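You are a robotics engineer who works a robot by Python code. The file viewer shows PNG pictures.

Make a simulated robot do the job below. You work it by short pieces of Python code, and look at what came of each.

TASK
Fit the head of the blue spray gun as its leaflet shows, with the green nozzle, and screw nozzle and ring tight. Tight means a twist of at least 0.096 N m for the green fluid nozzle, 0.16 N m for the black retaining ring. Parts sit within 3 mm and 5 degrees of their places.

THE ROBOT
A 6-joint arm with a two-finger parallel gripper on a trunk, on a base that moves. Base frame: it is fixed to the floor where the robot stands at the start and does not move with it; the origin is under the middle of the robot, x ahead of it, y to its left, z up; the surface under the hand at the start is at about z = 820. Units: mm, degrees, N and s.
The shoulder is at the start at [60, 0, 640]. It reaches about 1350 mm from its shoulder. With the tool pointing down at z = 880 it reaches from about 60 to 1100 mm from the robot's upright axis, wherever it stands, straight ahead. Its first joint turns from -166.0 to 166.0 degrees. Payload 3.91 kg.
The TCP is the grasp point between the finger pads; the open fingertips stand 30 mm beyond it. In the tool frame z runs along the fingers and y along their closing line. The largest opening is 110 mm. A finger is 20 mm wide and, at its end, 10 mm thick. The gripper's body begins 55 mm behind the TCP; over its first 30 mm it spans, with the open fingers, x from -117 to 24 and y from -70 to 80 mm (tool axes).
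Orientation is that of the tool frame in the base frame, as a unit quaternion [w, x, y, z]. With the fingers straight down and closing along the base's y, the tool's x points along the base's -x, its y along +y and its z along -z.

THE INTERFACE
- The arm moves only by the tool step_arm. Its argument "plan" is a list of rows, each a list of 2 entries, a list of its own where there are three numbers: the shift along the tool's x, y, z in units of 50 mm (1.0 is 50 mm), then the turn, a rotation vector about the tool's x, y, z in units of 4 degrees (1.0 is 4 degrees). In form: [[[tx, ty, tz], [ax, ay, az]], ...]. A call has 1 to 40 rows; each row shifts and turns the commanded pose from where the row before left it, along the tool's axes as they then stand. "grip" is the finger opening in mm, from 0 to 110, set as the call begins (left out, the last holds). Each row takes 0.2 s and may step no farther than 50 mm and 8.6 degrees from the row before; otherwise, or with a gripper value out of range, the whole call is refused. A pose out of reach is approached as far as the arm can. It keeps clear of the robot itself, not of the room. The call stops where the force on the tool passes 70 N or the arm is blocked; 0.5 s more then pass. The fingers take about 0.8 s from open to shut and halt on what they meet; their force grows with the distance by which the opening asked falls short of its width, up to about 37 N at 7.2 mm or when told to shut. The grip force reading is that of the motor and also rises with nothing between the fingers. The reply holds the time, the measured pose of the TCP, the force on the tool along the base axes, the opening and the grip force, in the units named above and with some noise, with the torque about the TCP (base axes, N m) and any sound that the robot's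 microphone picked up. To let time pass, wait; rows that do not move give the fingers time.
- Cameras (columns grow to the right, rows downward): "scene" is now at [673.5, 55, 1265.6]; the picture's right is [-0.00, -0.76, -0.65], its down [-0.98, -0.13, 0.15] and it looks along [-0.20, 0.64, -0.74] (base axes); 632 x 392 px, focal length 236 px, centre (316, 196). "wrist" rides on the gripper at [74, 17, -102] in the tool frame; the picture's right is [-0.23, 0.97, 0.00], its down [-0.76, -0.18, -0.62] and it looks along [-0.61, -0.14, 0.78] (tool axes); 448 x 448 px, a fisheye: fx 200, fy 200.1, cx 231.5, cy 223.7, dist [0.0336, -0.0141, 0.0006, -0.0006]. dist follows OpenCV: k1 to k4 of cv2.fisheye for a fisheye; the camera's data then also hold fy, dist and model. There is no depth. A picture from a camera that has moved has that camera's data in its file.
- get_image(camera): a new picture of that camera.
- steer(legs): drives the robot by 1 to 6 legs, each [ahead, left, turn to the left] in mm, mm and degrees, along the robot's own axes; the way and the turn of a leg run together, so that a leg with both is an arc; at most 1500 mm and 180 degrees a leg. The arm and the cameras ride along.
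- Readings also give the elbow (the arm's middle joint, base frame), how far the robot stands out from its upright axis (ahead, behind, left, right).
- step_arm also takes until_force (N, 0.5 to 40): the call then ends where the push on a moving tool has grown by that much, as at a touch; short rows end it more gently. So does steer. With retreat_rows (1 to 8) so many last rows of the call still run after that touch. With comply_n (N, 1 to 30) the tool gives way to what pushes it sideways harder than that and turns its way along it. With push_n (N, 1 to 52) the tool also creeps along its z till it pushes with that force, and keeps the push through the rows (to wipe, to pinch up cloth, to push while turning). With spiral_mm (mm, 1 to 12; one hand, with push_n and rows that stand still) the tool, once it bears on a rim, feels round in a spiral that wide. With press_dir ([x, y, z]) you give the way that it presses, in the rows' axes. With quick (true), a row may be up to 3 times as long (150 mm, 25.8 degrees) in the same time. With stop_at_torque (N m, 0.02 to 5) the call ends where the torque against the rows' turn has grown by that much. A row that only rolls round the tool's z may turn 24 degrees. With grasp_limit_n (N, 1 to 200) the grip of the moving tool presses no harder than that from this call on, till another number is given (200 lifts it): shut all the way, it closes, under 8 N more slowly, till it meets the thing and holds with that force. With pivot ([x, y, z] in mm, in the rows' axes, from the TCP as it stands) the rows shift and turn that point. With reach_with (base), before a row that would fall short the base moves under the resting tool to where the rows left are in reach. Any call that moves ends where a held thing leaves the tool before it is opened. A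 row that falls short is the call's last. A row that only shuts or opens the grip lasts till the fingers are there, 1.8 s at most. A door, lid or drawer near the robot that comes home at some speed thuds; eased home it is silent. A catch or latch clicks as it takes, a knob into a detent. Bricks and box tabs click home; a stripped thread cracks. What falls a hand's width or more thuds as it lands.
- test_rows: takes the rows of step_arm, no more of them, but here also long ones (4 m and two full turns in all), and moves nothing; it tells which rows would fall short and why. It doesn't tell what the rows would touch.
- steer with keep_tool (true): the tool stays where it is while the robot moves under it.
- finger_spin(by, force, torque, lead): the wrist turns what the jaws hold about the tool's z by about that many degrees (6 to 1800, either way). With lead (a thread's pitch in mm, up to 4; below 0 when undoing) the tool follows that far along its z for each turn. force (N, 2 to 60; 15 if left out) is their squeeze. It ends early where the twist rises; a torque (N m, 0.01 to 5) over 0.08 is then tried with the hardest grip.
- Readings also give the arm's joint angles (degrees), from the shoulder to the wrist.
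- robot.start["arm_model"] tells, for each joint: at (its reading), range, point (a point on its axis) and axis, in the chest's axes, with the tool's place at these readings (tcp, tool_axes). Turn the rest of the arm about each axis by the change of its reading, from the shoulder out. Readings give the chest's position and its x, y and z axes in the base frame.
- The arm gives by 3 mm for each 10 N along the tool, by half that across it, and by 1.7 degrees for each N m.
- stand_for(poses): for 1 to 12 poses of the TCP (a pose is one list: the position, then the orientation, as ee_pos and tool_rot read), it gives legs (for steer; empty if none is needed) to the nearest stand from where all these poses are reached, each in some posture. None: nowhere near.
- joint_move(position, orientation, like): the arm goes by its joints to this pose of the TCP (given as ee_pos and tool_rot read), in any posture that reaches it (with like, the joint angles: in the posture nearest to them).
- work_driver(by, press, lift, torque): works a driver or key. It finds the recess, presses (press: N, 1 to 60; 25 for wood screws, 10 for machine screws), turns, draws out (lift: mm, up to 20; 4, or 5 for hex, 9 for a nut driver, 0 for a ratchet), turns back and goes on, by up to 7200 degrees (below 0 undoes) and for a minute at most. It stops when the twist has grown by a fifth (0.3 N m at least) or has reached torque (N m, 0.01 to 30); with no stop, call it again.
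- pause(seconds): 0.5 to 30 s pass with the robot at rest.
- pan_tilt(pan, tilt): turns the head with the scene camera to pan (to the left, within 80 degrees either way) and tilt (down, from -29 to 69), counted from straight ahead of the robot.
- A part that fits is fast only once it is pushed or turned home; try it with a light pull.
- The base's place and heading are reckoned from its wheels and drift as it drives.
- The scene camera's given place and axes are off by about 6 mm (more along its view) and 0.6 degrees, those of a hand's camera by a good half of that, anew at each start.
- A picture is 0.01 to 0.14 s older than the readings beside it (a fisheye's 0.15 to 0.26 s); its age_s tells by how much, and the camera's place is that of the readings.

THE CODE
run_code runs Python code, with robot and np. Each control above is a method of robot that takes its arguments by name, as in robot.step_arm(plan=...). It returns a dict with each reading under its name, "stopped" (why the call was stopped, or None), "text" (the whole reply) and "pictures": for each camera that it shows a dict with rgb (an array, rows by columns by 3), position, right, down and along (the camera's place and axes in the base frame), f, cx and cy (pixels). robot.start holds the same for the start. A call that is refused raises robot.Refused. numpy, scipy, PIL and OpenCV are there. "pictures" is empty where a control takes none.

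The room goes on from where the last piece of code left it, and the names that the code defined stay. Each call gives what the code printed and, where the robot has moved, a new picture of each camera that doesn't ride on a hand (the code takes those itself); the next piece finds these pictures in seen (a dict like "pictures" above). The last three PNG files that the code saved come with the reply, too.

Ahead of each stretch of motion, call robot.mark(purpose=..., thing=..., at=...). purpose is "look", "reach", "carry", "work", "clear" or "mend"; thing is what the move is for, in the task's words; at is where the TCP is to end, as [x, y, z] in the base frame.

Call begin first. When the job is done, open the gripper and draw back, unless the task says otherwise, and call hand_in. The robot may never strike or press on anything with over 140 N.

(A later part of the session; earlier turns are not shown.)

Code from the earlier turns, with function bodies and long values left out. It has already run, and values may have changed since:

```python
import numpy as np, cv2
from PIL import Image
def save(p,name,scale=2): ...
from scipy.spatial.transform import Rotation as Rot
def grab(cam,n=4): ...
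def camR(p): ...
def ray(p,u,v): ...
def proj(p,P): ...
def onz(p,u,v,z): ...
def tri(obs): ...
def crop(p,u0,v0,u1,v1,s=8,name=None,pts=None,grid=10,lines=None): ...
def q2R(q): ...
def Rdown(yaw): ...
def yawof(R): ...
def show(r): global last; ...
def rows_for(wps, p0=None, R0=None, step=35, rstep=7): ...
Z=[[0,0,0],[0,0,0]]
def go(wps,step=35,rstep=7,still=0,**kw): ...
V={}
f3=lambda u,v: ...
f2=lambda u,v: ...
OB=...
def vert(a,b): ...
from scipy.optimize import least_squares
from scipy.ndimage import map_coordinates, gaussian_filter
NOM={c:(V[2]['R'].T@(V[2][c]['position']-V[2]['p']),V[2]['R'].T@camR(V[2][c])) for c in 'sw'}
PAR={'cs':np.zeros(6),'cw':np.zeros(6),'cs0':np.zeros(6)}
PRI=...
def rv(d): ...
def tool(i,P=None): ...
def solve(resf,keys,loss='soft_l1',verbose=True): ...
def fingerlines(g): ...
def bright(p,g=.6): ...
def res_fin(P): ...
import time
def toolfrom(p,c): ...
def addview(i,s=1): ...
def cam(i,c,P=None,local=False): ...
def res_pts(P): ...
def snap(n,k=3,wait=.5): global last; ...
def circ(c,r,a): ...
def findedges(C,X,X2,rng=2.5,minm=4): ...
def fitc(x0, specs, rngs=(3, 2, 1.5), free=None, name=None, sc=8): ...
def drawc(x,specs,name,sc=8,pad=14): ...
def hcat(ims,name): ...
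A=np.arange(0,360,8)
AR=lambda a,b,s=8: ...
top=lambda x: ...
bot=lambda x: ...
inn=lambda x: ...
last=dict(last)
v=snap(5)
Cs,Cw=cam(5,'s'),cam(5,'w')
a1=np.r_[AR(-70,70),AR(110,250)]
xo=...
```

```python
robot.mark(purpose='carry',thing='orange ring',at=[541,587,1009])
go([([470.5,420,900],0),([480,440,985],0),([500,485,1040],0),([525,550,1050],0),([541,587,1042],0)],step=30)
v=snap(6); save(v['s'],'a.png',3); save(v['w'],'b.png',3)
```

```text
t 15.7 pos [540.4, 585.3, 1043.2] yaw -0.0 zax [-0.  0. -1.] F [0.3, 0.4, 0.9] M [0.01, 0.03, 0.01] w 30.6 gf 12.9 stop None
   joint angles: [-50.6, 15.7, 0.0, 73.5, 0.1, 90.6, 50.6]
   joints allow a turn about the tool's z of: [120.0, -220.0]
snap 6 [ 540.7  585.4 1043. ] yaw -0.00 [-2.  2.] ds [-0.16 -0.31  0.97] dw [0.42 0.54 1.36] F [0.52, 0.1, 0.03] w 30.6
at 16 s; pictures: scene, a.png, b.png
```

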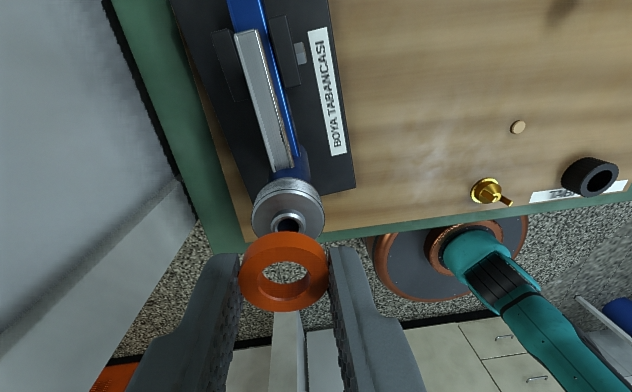

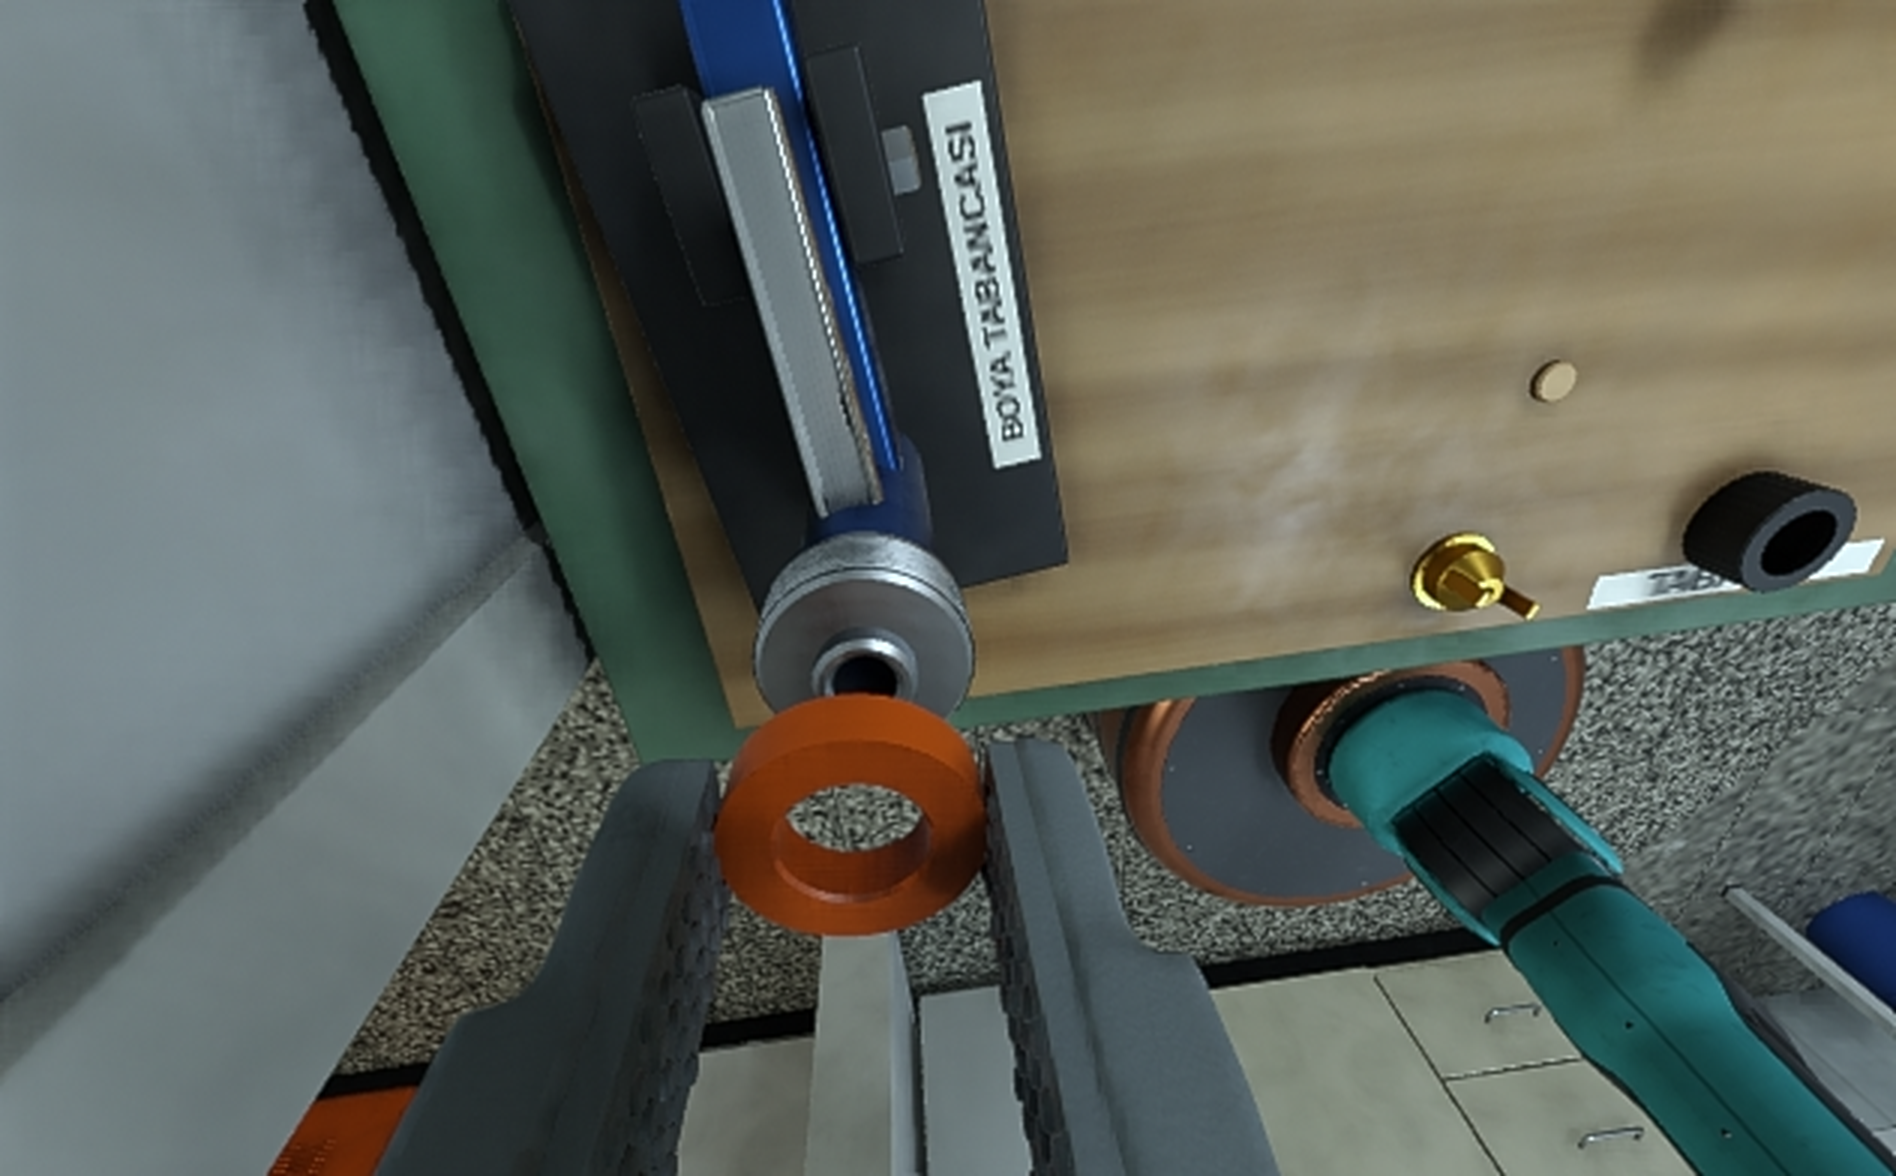

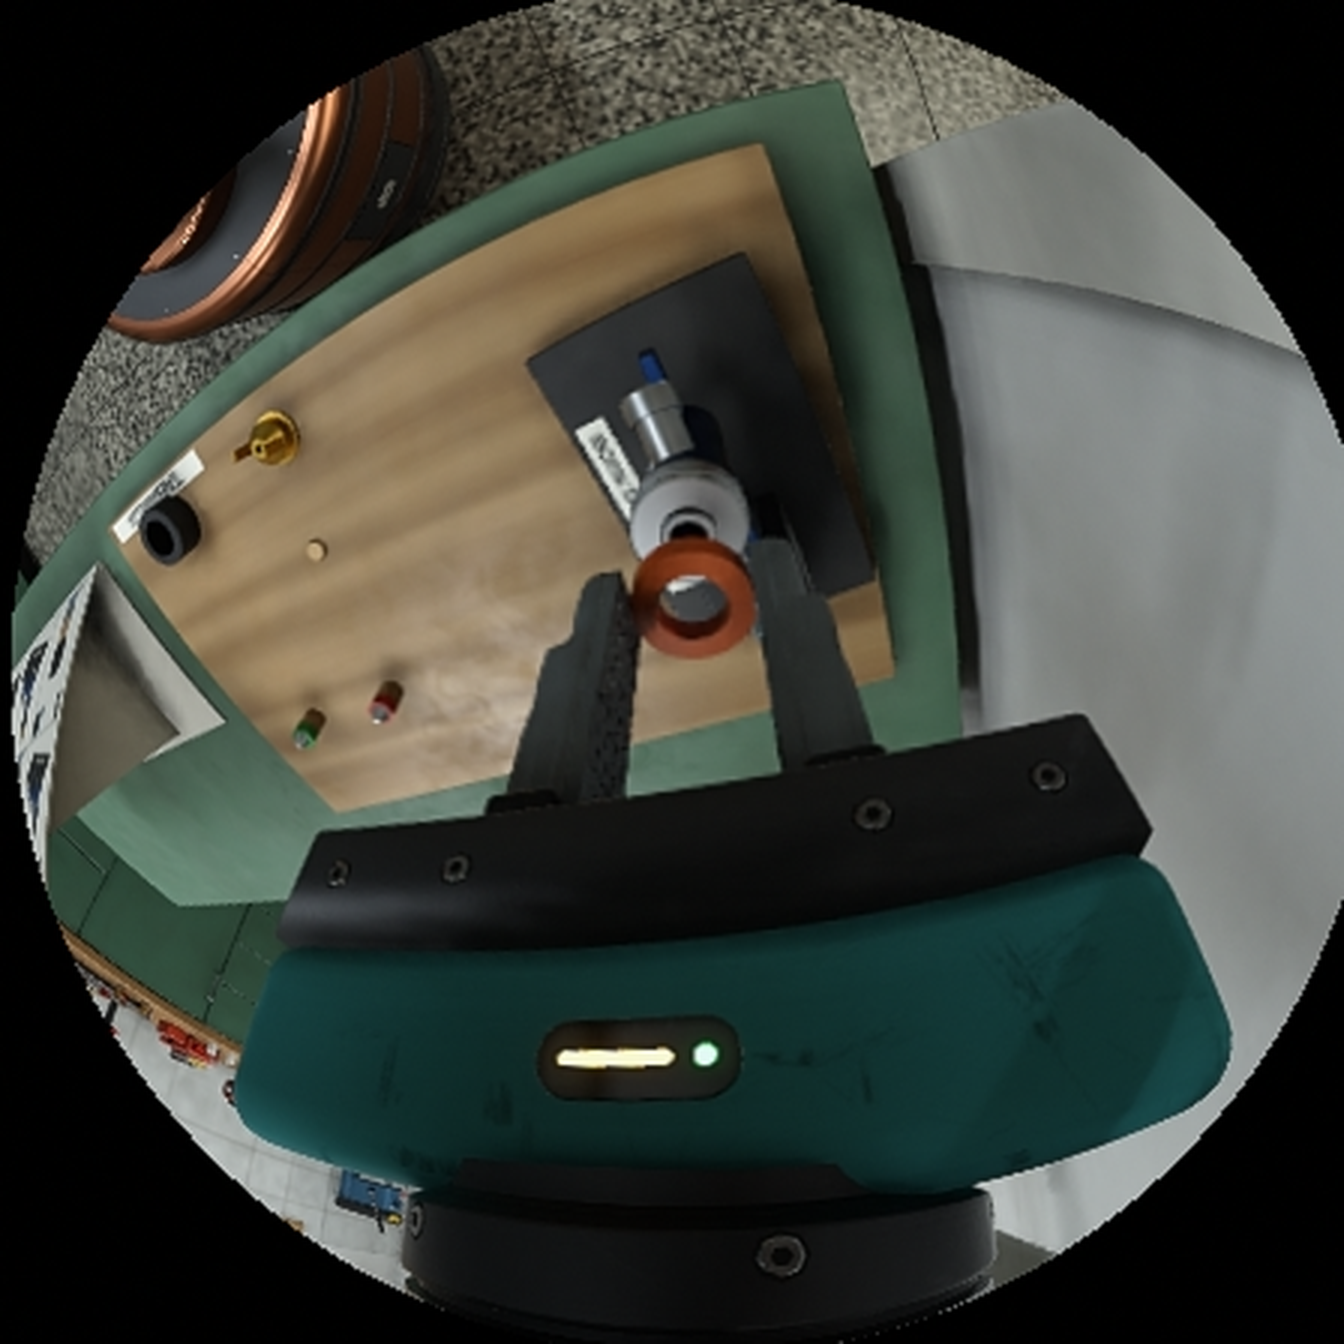

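```python
UNS={2,4}
def addview(i,s=1):
    if i in UNS:
        for c in 'sw':
            k='v%s%s'%(i,c); PAR[k]=np.zeros(6); PRI[k]=(np.zeros(6),np.array([.6,.6,.6,.1,.1,.1]))
    else:
        k='v%s'%i; PAR[k]=np.zeros(6); PRI[k]=(np.zeros(6),np.array([.3,.3,.3,.08,.08,.08]))
for k in [k for k in PAR if k[0]=='v']: PAR.pop(k)
for i in V: addview(i)
def cam(i,c,P=None,local=False):
    P=P or PAR
    if local: p,R=np.zeros(3),np.eye(3)
    else:
        j=P['v%s%s'%(i,c) if i in UNS else 'v%s'%i]; p=V[i]['p']+j[:3]; R=rv(j[3:])@V[i]['R']
    o0=(i==0 and c=='s'); t,Rc=NOM['s0' if o0 else c]; e=P['c'+c]+(P['cs0'] if o0 else 0)
    M=R@Rc@rv(e[3:]); o=dict(V[i][c]); o.update(position=p+R@(t+Rc@e[:3]),right=M[:,0],down=M[:,1],along=M[:,2]); return o
for n,c,uv in [('lab1','s',f3(1041,459)),('lab2','s',f3(995,468)),('peg','s',f3(1557,381)),('tl1','s',f3(1601,576)),('tl2','s',f3(1886,537)),('b_fl','s',f3(736,728)),
  ('lab1','w',f3(574,431)),('lab2','w',f3(602,416)),('peg','w',f3(316,550)),('tl1','w',f3(206,466)),('tl2','w',f3(123,545)),('captop','w',f3(259,448)),('b_fr','w',f3(107,529)),('b_fl','w',f3(763,144)),('t_fl','w',f3(839,80))]:
    OB[n].append((6,c,uv))
OB['tl1']+=[(4,'s',f3(1831,746)),(4,'w',f3(281,664))]; OB['captop']+=[(4,'s',f3(1522,858)),(4,'w',f3(429,680))]; OB['tl2']+=[(4,'w',f3(135,737))]
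OB['lab3']=[(6,'s',f3(980,81)),(2,'w',f3(939,626)),(0,'s',(280.2,163.2))]; OB['lab4']=[(6,'s',f3(922,94)),(2,'w',f3(966,615)),(0,'s',(275.7,164.5))]
for n in ('lab3','lab4'): PAR['p_'+n]=tri([(cam(i,c),*uv) for i,c,uv in OB[n]])[0]
def res_all(P): return np.r_[res_pts(P),res_fin(P),(P['p_lab3'][2]-P['p_lab1'][2])/.3,(P['p_lab4'][2]-P['p_lab1'][2])/.3]
sd=solve(res_all,list(PAR))
for k in PAR: print(k,PAR[k],sd[k])
print(np.std(res_pts(PAR)),np.std(res_fin(PAR)))
for a,b in (('lab3','lab1'),('lab4','lab2')):
    d=PAR['p_'+a]-PAR['p_'+b]; print('gun dir',np.degrees(np.arctan2(d[1],d[0])))
Cs,Cw=cam(6,'s'),cam(6,'w'); p,R=tool(6)
xo=fitc([p[0]+.7,p[1],p[2]-22,16,p[2]-30,9.3],[(Cs,top,a1),(Cw,top,a1),(Cs,bot,AR(-60,60)),(Cw,bot,AR(120,230)),(Cs,inn,AR(-70,70)),(Cw,inn,A)]); print(xo[:3]-p)
print(tri([(Cs,*f3(864,655)),(Cw,*f3(688,525))]), tri([(Cs,*f3(865,680)),(Cw,*f3(688,535)),(cam(2,'w'),393.3,201)]))
hcat([crop(Cs,240,165,340,255,9),crop(Cw,200,140,260,205,13)],'a.png')
print('wall',onz(Cs,*f3(305,5),80),onz(Cs,*f3(520,525),80),onz(Cs,*f3(592,660),0),onz(Cw,*f3(980,700),80),onz(Cw,*f3(930,270),80))
```

```text
cs [-3.18 -1.85 -4.41  0.06  0.12  0.03] [0.18 0.46 0.81 0.1  0.07 0.07]
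cw [ 1.78 -0.79 -3.38 -0.06  0.06  0.15] [0.33 0.64 0.78 0.12 0.09 0.07]
cs0 [ 0.47 -0.15  0.41  0.02  0.04  0.06] [1.11 1.06 1.   0.11 0.11 0.11]
p_b_fr [463.36 134.11 831.71] [0.57 0.61 0.96]
p_b_fl [410.44 649.54 831.6 ] [0.58 0.54 0.99]
p_t_fl [379.44 696.63 820.45] [0.74 0.93 1.38]
p_lab1 [531.47 526.59 843.86] [0.34 0.3  0.95]
p_lab2 [528.05 542.15 843.92] [0.33 0.32 0.95]
p_or [508.46 458.83 838.8 ] [0.45 0.41 1.33]
p_peg [552.32 332.89 834.65] [0.37 0.44 0.95]
p_tl1 [467.78 274.43 831.9 ] [0.41 0.46 0.94]
p_tl2 [481.07 144.24 831.75] [0.53 0.58 0.97]
p_gun [540.56 587.19 984.38] [0.9  1.25 1.45]
p_captop [474.38 344.97 852.67] [0.36 0.35 0.93]
fin [ 9.31  0.89 30.04] [0.11 0.14 0.87]
v0 [ 0.04  0.07  0.02  0.04 -0.01 -0.03] [0.29 0.29 0.3  0.06 0.07 0.07]
v1 [-0.05 -0.03 -0.03 -0.03  0.03  0.03] [0.29 0.29 0.29 0.06 0.07 0.07]
v2s [-0.31 -0.47  1.19 -0.02  0.05 -0.03] [0.33 0.33 0.31 0.06 0.09 0.06]
v2w [ 0.04  0.71 -0.24 -0.08 -0.01  0.04] [0.37 0.38 0.4  0.08 0.09 0.07]
v3 [-0.06  0.04 -0.44  0.05 -0.    0.03] [0.24 0.22 0.23 0.06 0.08 0.06]
v4s [ 0.03  0.46 -0.41  0.06 -0.01  0.04] [0.4  0.42 0.37 0.09 0.1  0.09]
v4w [ 0.23 -0.44  0.84 -0.05  0.   -0.04] [0.42 0.45 0.47 0.09 0.1  0.09]
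v5 [-0.  0.  0. -0.  0.  0.] [0.3  0.3  0.3  0.08 0.08 0.08]
v6 [ 0.08 -0.14  0.1  -0.   -0.02 -0.02] [0.27 0.26 0.27 0.05 0.07 0.05]
p_lab3 [639.   549.96 843.84] [0.47 0.43 0.99]
p_lab4 [635.79 566.13 843.96] [0.47 0.43 0.99]
0.7517021721298023 0.7126076054162999
gun dir 12.262207533067789
gun dir 12.548560120079369
fit [ 542.47  585.35 1020.69   15.69 1012.62    9.28] n 153 med 0.19
[  1.68   0.09 -22.42]
(array([539.79, 584.83, 976.63]), [0.2815629733717934, 0.28156297337214425]) (array([540.01, 584.86, 984.98]), [0.4039785457133111, 0.7365078684530798, 0.6588052868138308])
wall [ 799.46 1169.46   80.  ] [ 207.69 1114.53   80.  ] [ -79.85 1107.01    0.  ] [1550.99 1100.51   80.  ] [ 537.48 1000.52   80.  ]
at 16 s; pictures: a.png
```

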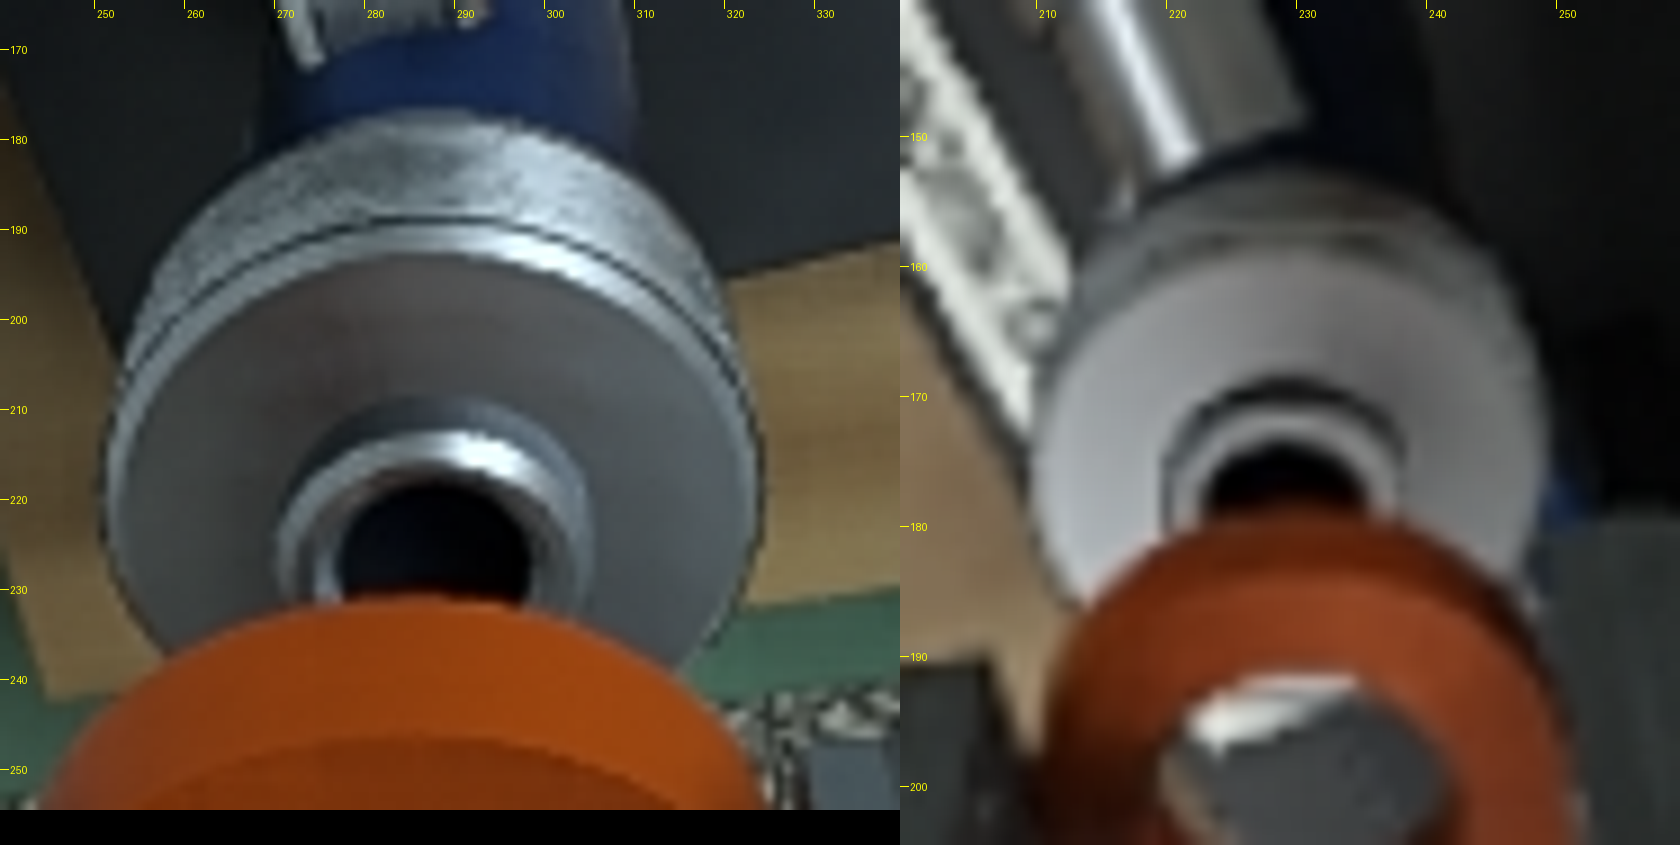

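```python
OB['gun']=[(0,'s',(228.5,206)),(2,'w',(393.3,201))]
face=lambda x:(x[:3],x[3]); boss=lambda x:(x[:3],x[4]); hole=lambda x:([x[0],x[1],x[5]],x[6]); thb=lambda x:([x[0],x[1],x[7]],x[8])
C2=cam(2,'w')
xg=fitc([540,584.8,978.5,17.5,8.8,983,5,964,19],[(Cs,face,AR(-85,85)),(Cw,face,AR(110,240)),(Cs,boss,AR(-70,70)),(Cw,boss,AR(110,240)),(Cs,hole,AR(-95,95)),(Cw,hole,AR(90,250)),(C2,hole,A),(C2,face,AR(150,300)),(Cs,thb,AR(-70,70)),(Cw,thb,AR(120,200)),(C2,thb,AR(170,290))],name='a.png')
print(xg[:3]-p, xo[:3]-p)
```

```text
fit [540.28 584.82 980.86  17.91   8.03 982.81   4.91 965.42  17.87] n 194 med 0.36
[ -0.5   -0.44 -62.24] [  1.68   0.09 -22.42]
at 16 s; pictures: none, as the robot has not moved
```

View /workdir/runs/start0/a.png

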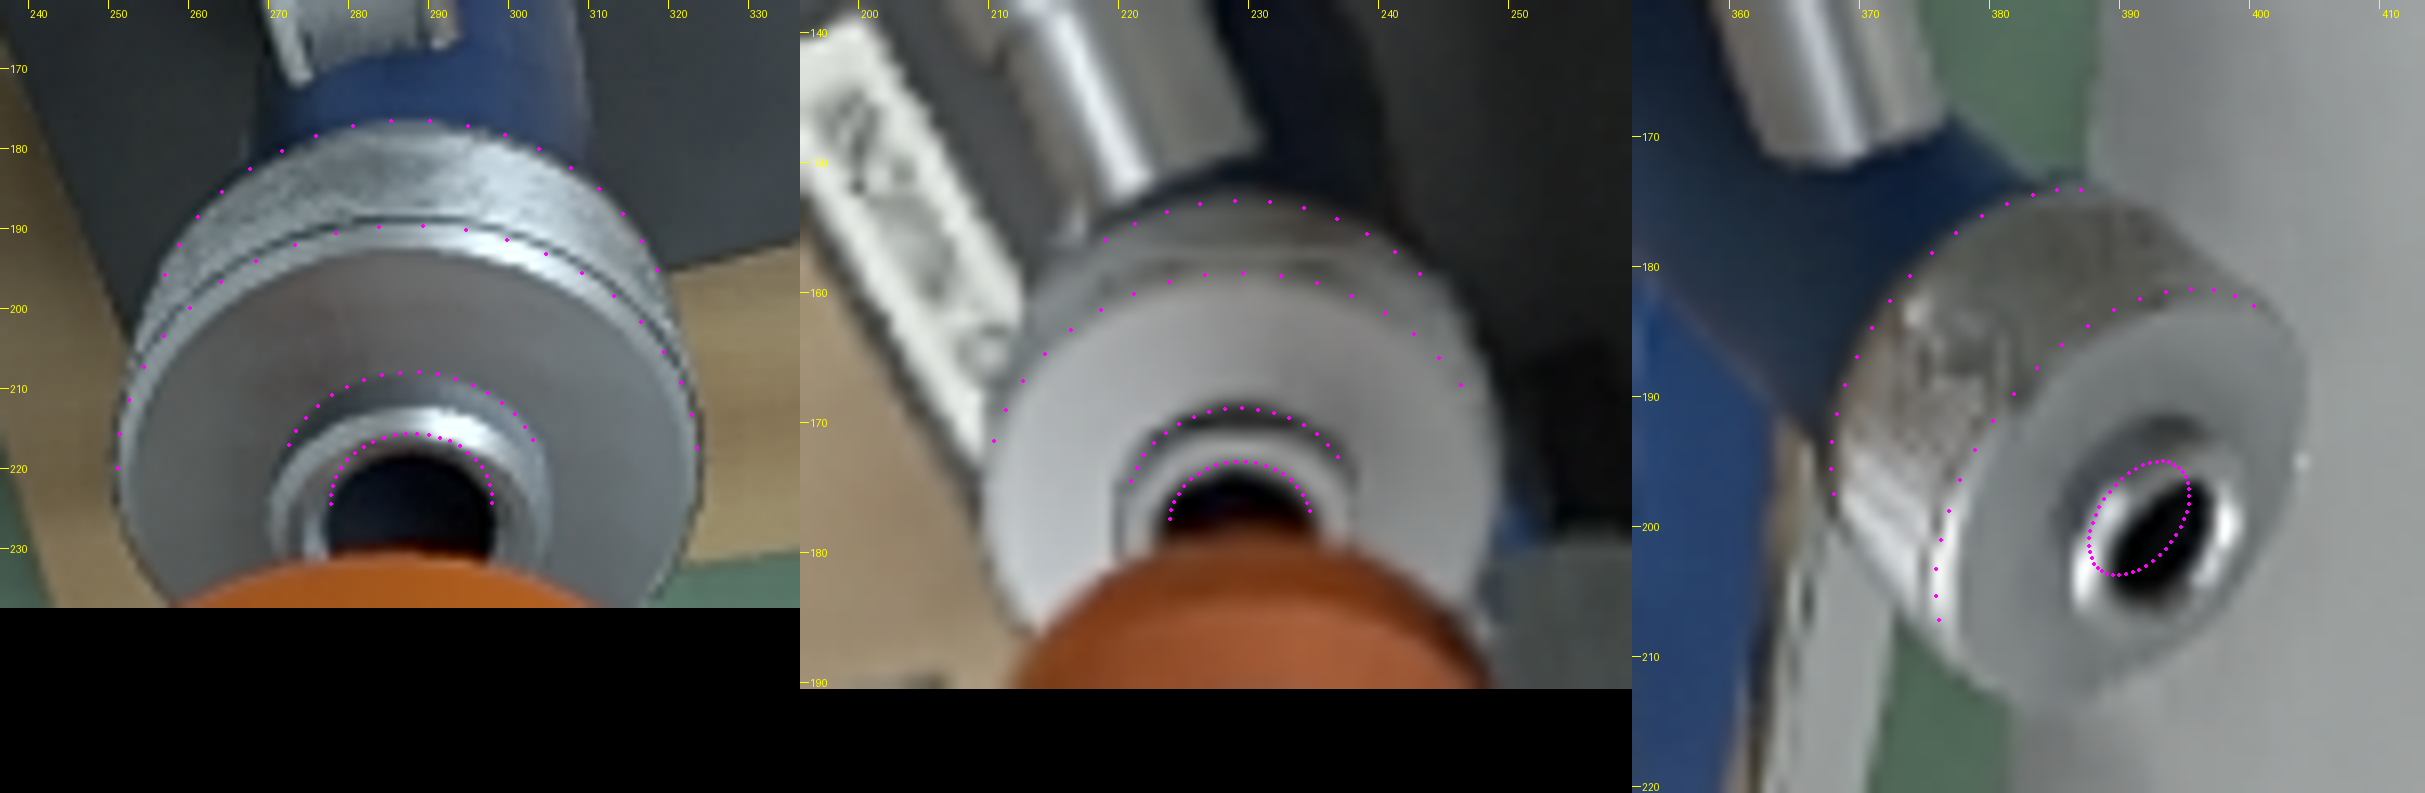

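```python
def gspec(Cs,Cw): return [(Cs,face,AR(-85,85)),(Cw,face,AR(110,240)),(Cs,boss,AR(-70,70)),(Cw,boss,AR(110,240)),(Cs,hole,AR(-95,95)),(Cw,hole,AR(90,250)),(Cs,thb,AR(-70,70)),(Cw,thb,AR(120,200))]
xg=fitc([540.1,584.9,982,16.8,8.3,986,4.9,966,18],gspec(Cs,Cw)+[(C2,hole,A),(C2,face,AR(150,300)),(C2,thb,AR(170,290))],rngs=(1.25,1,1),name='g1.png')
print(xg[:3]-p, xo[:3]-p)
```

```text
fit [539.99 584.84 982.18  17.37   8.79 985.69   5.56 965.78  18.  ] n 210 med 0.24
[ -0.8   -0.42 -60.93] [  1.68   0.09 -22.42]
at 16 s; pictures: none, as the robot has not moved
```

```python
go([([538.3,584.8,1032],0),([538.3,584.8,1022],0)],step=10)
v=snap(7); Cs,Cw=cam(7,'s'),cam(7,'w'); p,R=tool(7)
sp=[(Cs,face,AR(-50,50,5)),(Cs,thb,AR(-70,70,5)),(Cw,thb,AR(120,220,5))]
x=fitc(xg,sp,free=[0,1],rngs=(1.5,1),name='a.png'); print(x[:3]-p)
save(v['s'],'b.png',2)
```

```text
t 17.4 pos [538.6, 584.9, 1022.5] yaw -0.0 zax [-0.  0. -1.] F [-0.8, 0.2, -0.8] M [0.0, 0.0, -0.02] w 30.6 gf 13.6 stop None
   joint angles: [-50.7, 15.4, 0.0, 76.1, 0.1, 88.2, 50.7]
   joints allow a turn about the tool's z of: [120.0, -220.0]
snap 7 [ 538.5  584.9 1022.4] yaw -0.00 [-2.  4.] ds [-0.05  0.19  0.06] dw [ 0.14 -0.17  0.41] F [-0.34, -0.33, 0.19] w 30.6
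fit [539.49 584.71 982.18  17.37   8.79 985.69   5.56 965.78  18.  ] n 56 med 0.37
[  0.99  -0.19 -40.22]
at 18 s; pictures: scene, a.png, b.png
```

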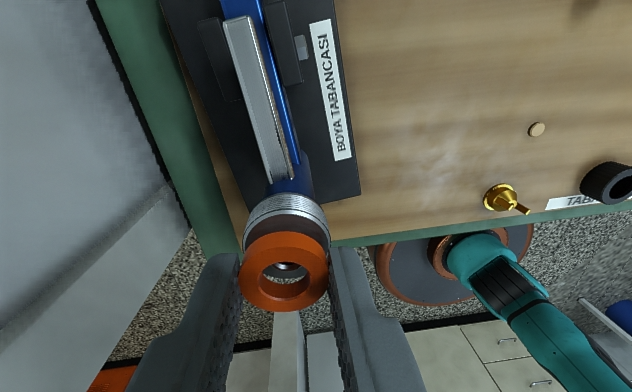

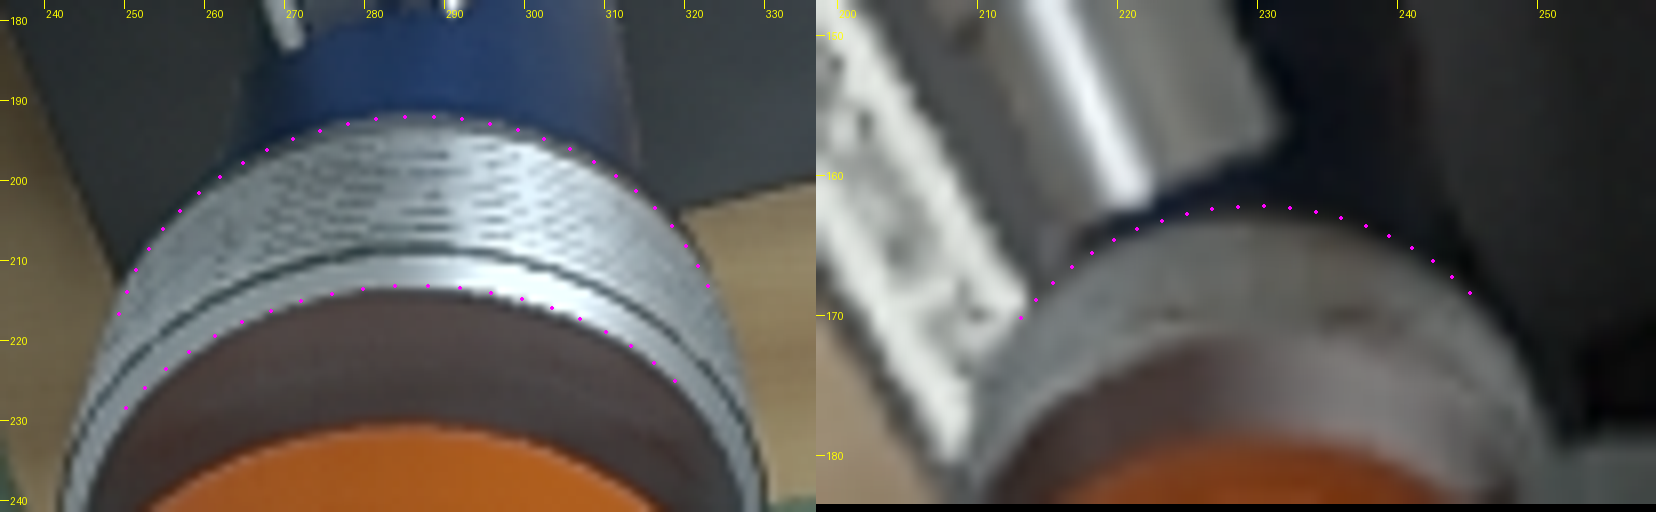

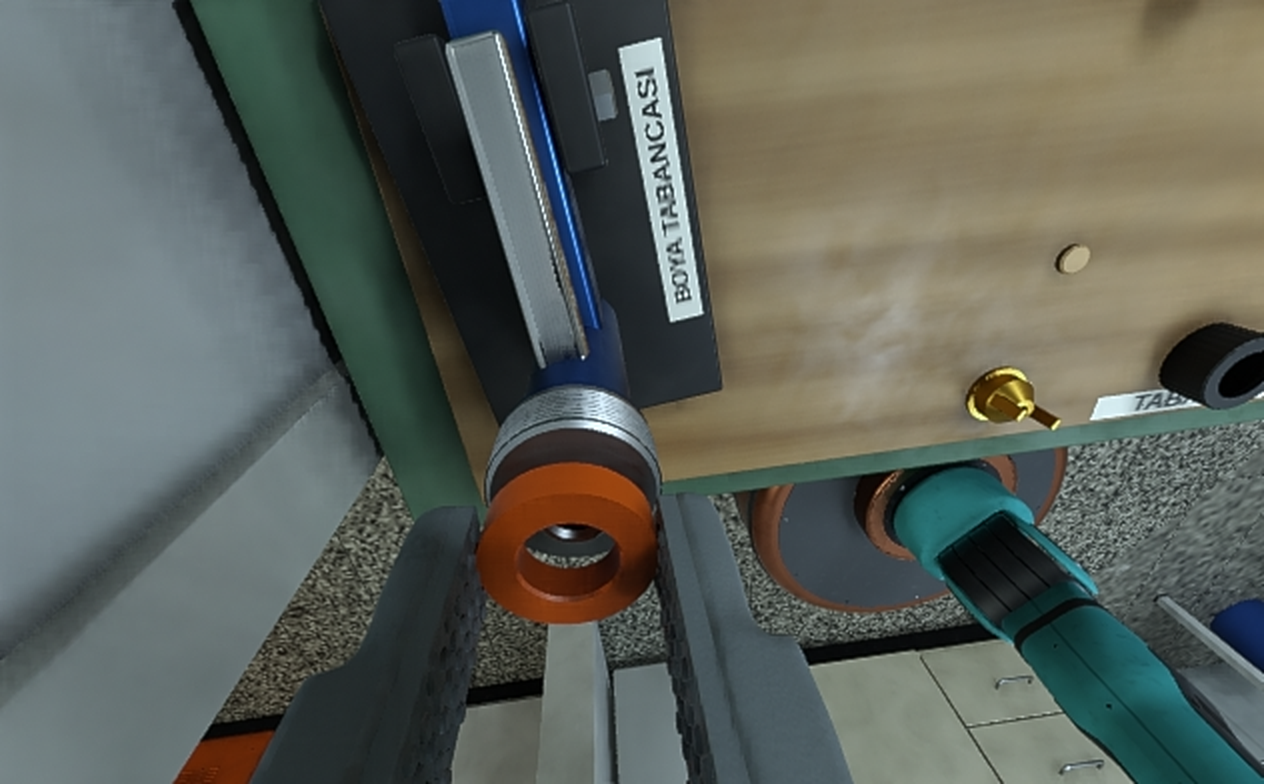

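```python
robot.mark(purpose='carry',thing='orange ring',at=[538.1,584.7,1012.5])
go([([538.1,584.7,1011],0)],step=2,until_force=4)
v=snap(8); hcat([crop(v['s'],220,180,350,330,6),crop(v['w'],195,155,270,235,11)],'a.png')
```

```text
t 19.5 pos [539.1, 584.9, 1012.4] yaw -0.0 zax [-0.  0. -1.] F [0.3, 0.4, 2.8] M [-0.02, -0.01, 0.01] w 30.6 gf 13.3 stop None
   joint angles: [-50.7, 15.4, 0.0, 77.2, 0.1, 87.1, 50.7]
   joints allow a turn about the tool's z of: [120.0, -220.0]
snap 8 [ 539.   584.9 1012.4] yaw -0.00 [0. 2.] ds [-0.52  0.05  0.3 ] dw [-1.46  0.23  1.29] F [0.02, 0.07, 3.11] w 30.6
at 20 s; pictures: scene, a.png
```

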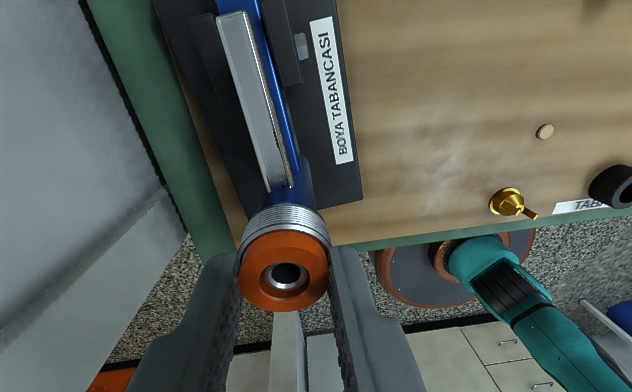

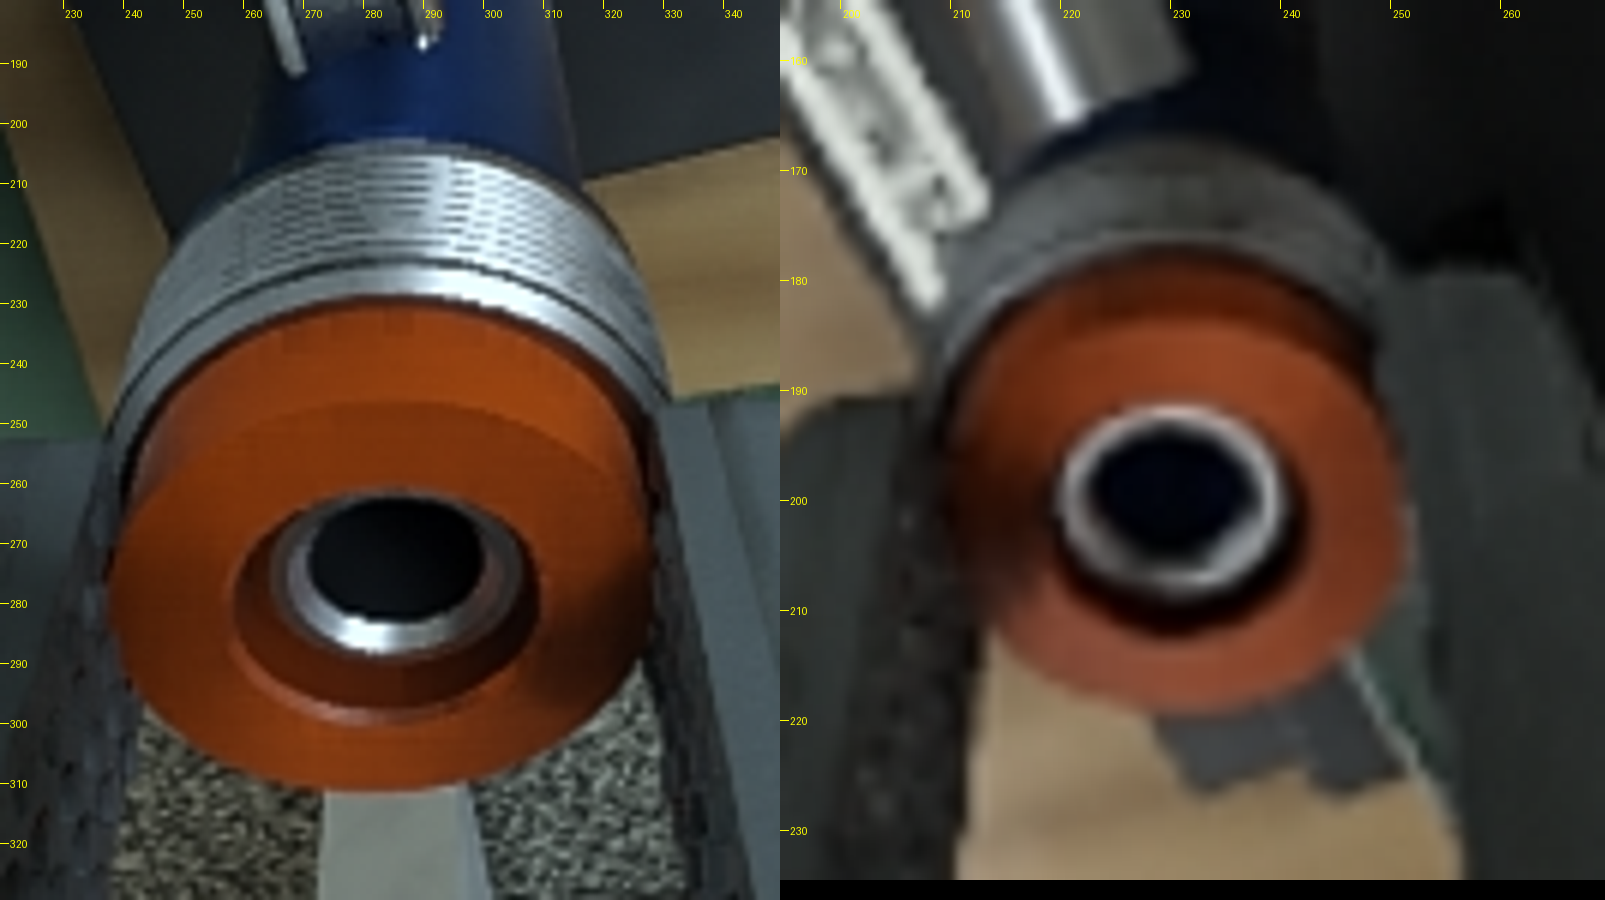

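```python
print(tri([(cam(0,'s'),390,145.5),(cam(0,'w'),*f3(1004,438)),(cam(1,'s'),*f2(196,81)),(cam(6,'w'),*f3(304,738))]))
robot.mark(purpose='clear',thing='orange ring',at=[539,585,1045])
show(robot.step_arm(plan=[Z],grip=44))
go([([539,585,1042],0)],step=20)
v=snap(9,wait=.5); save(v['s'],'c.png',2)
robot.mark(purpose='reach',thing='green fluid nozzle',at=[680,234,885])
go([([556,540,1048],0),([590,455,1035],0),([660,285,975],0),([680,234,935],0)],step=35)
v=snap(10); save(v['s'],'a.png',3); save(v['w'],'b.png',3)
```

```text
(array([682.45, 235.38, 856.03]), [0.49244502522471967, 2.106635863036583, 1.1056524568360642, 0.652585468466388])
t 20.6 pos [538.9, 583.6, 1009.4] yaw 0.1 zax [-0.  0. -1.] F [0.3, 0.4, 0.3] M [0.0, 0.02, 0.01] w 43.5 gf 0.1 stop None
   mean force: [-0.02, 0.25, 1.35]
   joint angles: [-50.7, 15.4, 0.0, 77.3, 0.0, 87.1, 50.7]
   joints allow a turn about the tool's z of: [120.0, -220.0]
t 21.7 pos [540.0, 585.8, 1043.8] yaw 0.1 zax [-0.  0. -1.] F [0.5, 1.1, -0.8] M [-0.05, -0.03, 0.01] w 43.5 gf 0.1 stop None
   joint angles: [-50.7, 15.8, 0.0, 73.4, 0.0, 90.7, 50.7]
   joints allow a turn about the tool's z of: [120.0, -220.0]
snap 9 [ 540.   585.8 1044. ] yaw 0.11 [-0.  2.] ds [-0.66  0.31 -0.04] dw [-2.93  0.84 -0.18] F [0.37, -0.05, 0.19] w 43.5
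t 25.3 pos [678.2, 233.5, 936.9] yaw -0.3 zax [-0.   -0.01 -1.  ] F [-0.3, 0.6, 0.0] M [0.02, 0.01, 0.03] w 43.5 gf 0.0 stop None
   joint angles: [-20.8, 6.5, 0.0, 96.5, -0.3, 77.0, 21.3]
   joints allow a turn about the tool's z of: [150.0, -190.0]
snap 10 [678.7 233.1 936.8] yaw -0.34 [-4.02 -7.99] ds [-1.33  0.53  0.16] dw [-1.88 -0.4   0.69] F [0.02, -0.13, 0.18] w 43.5
at 26 s; pictures: scene, c.png, a.png, b.png
```

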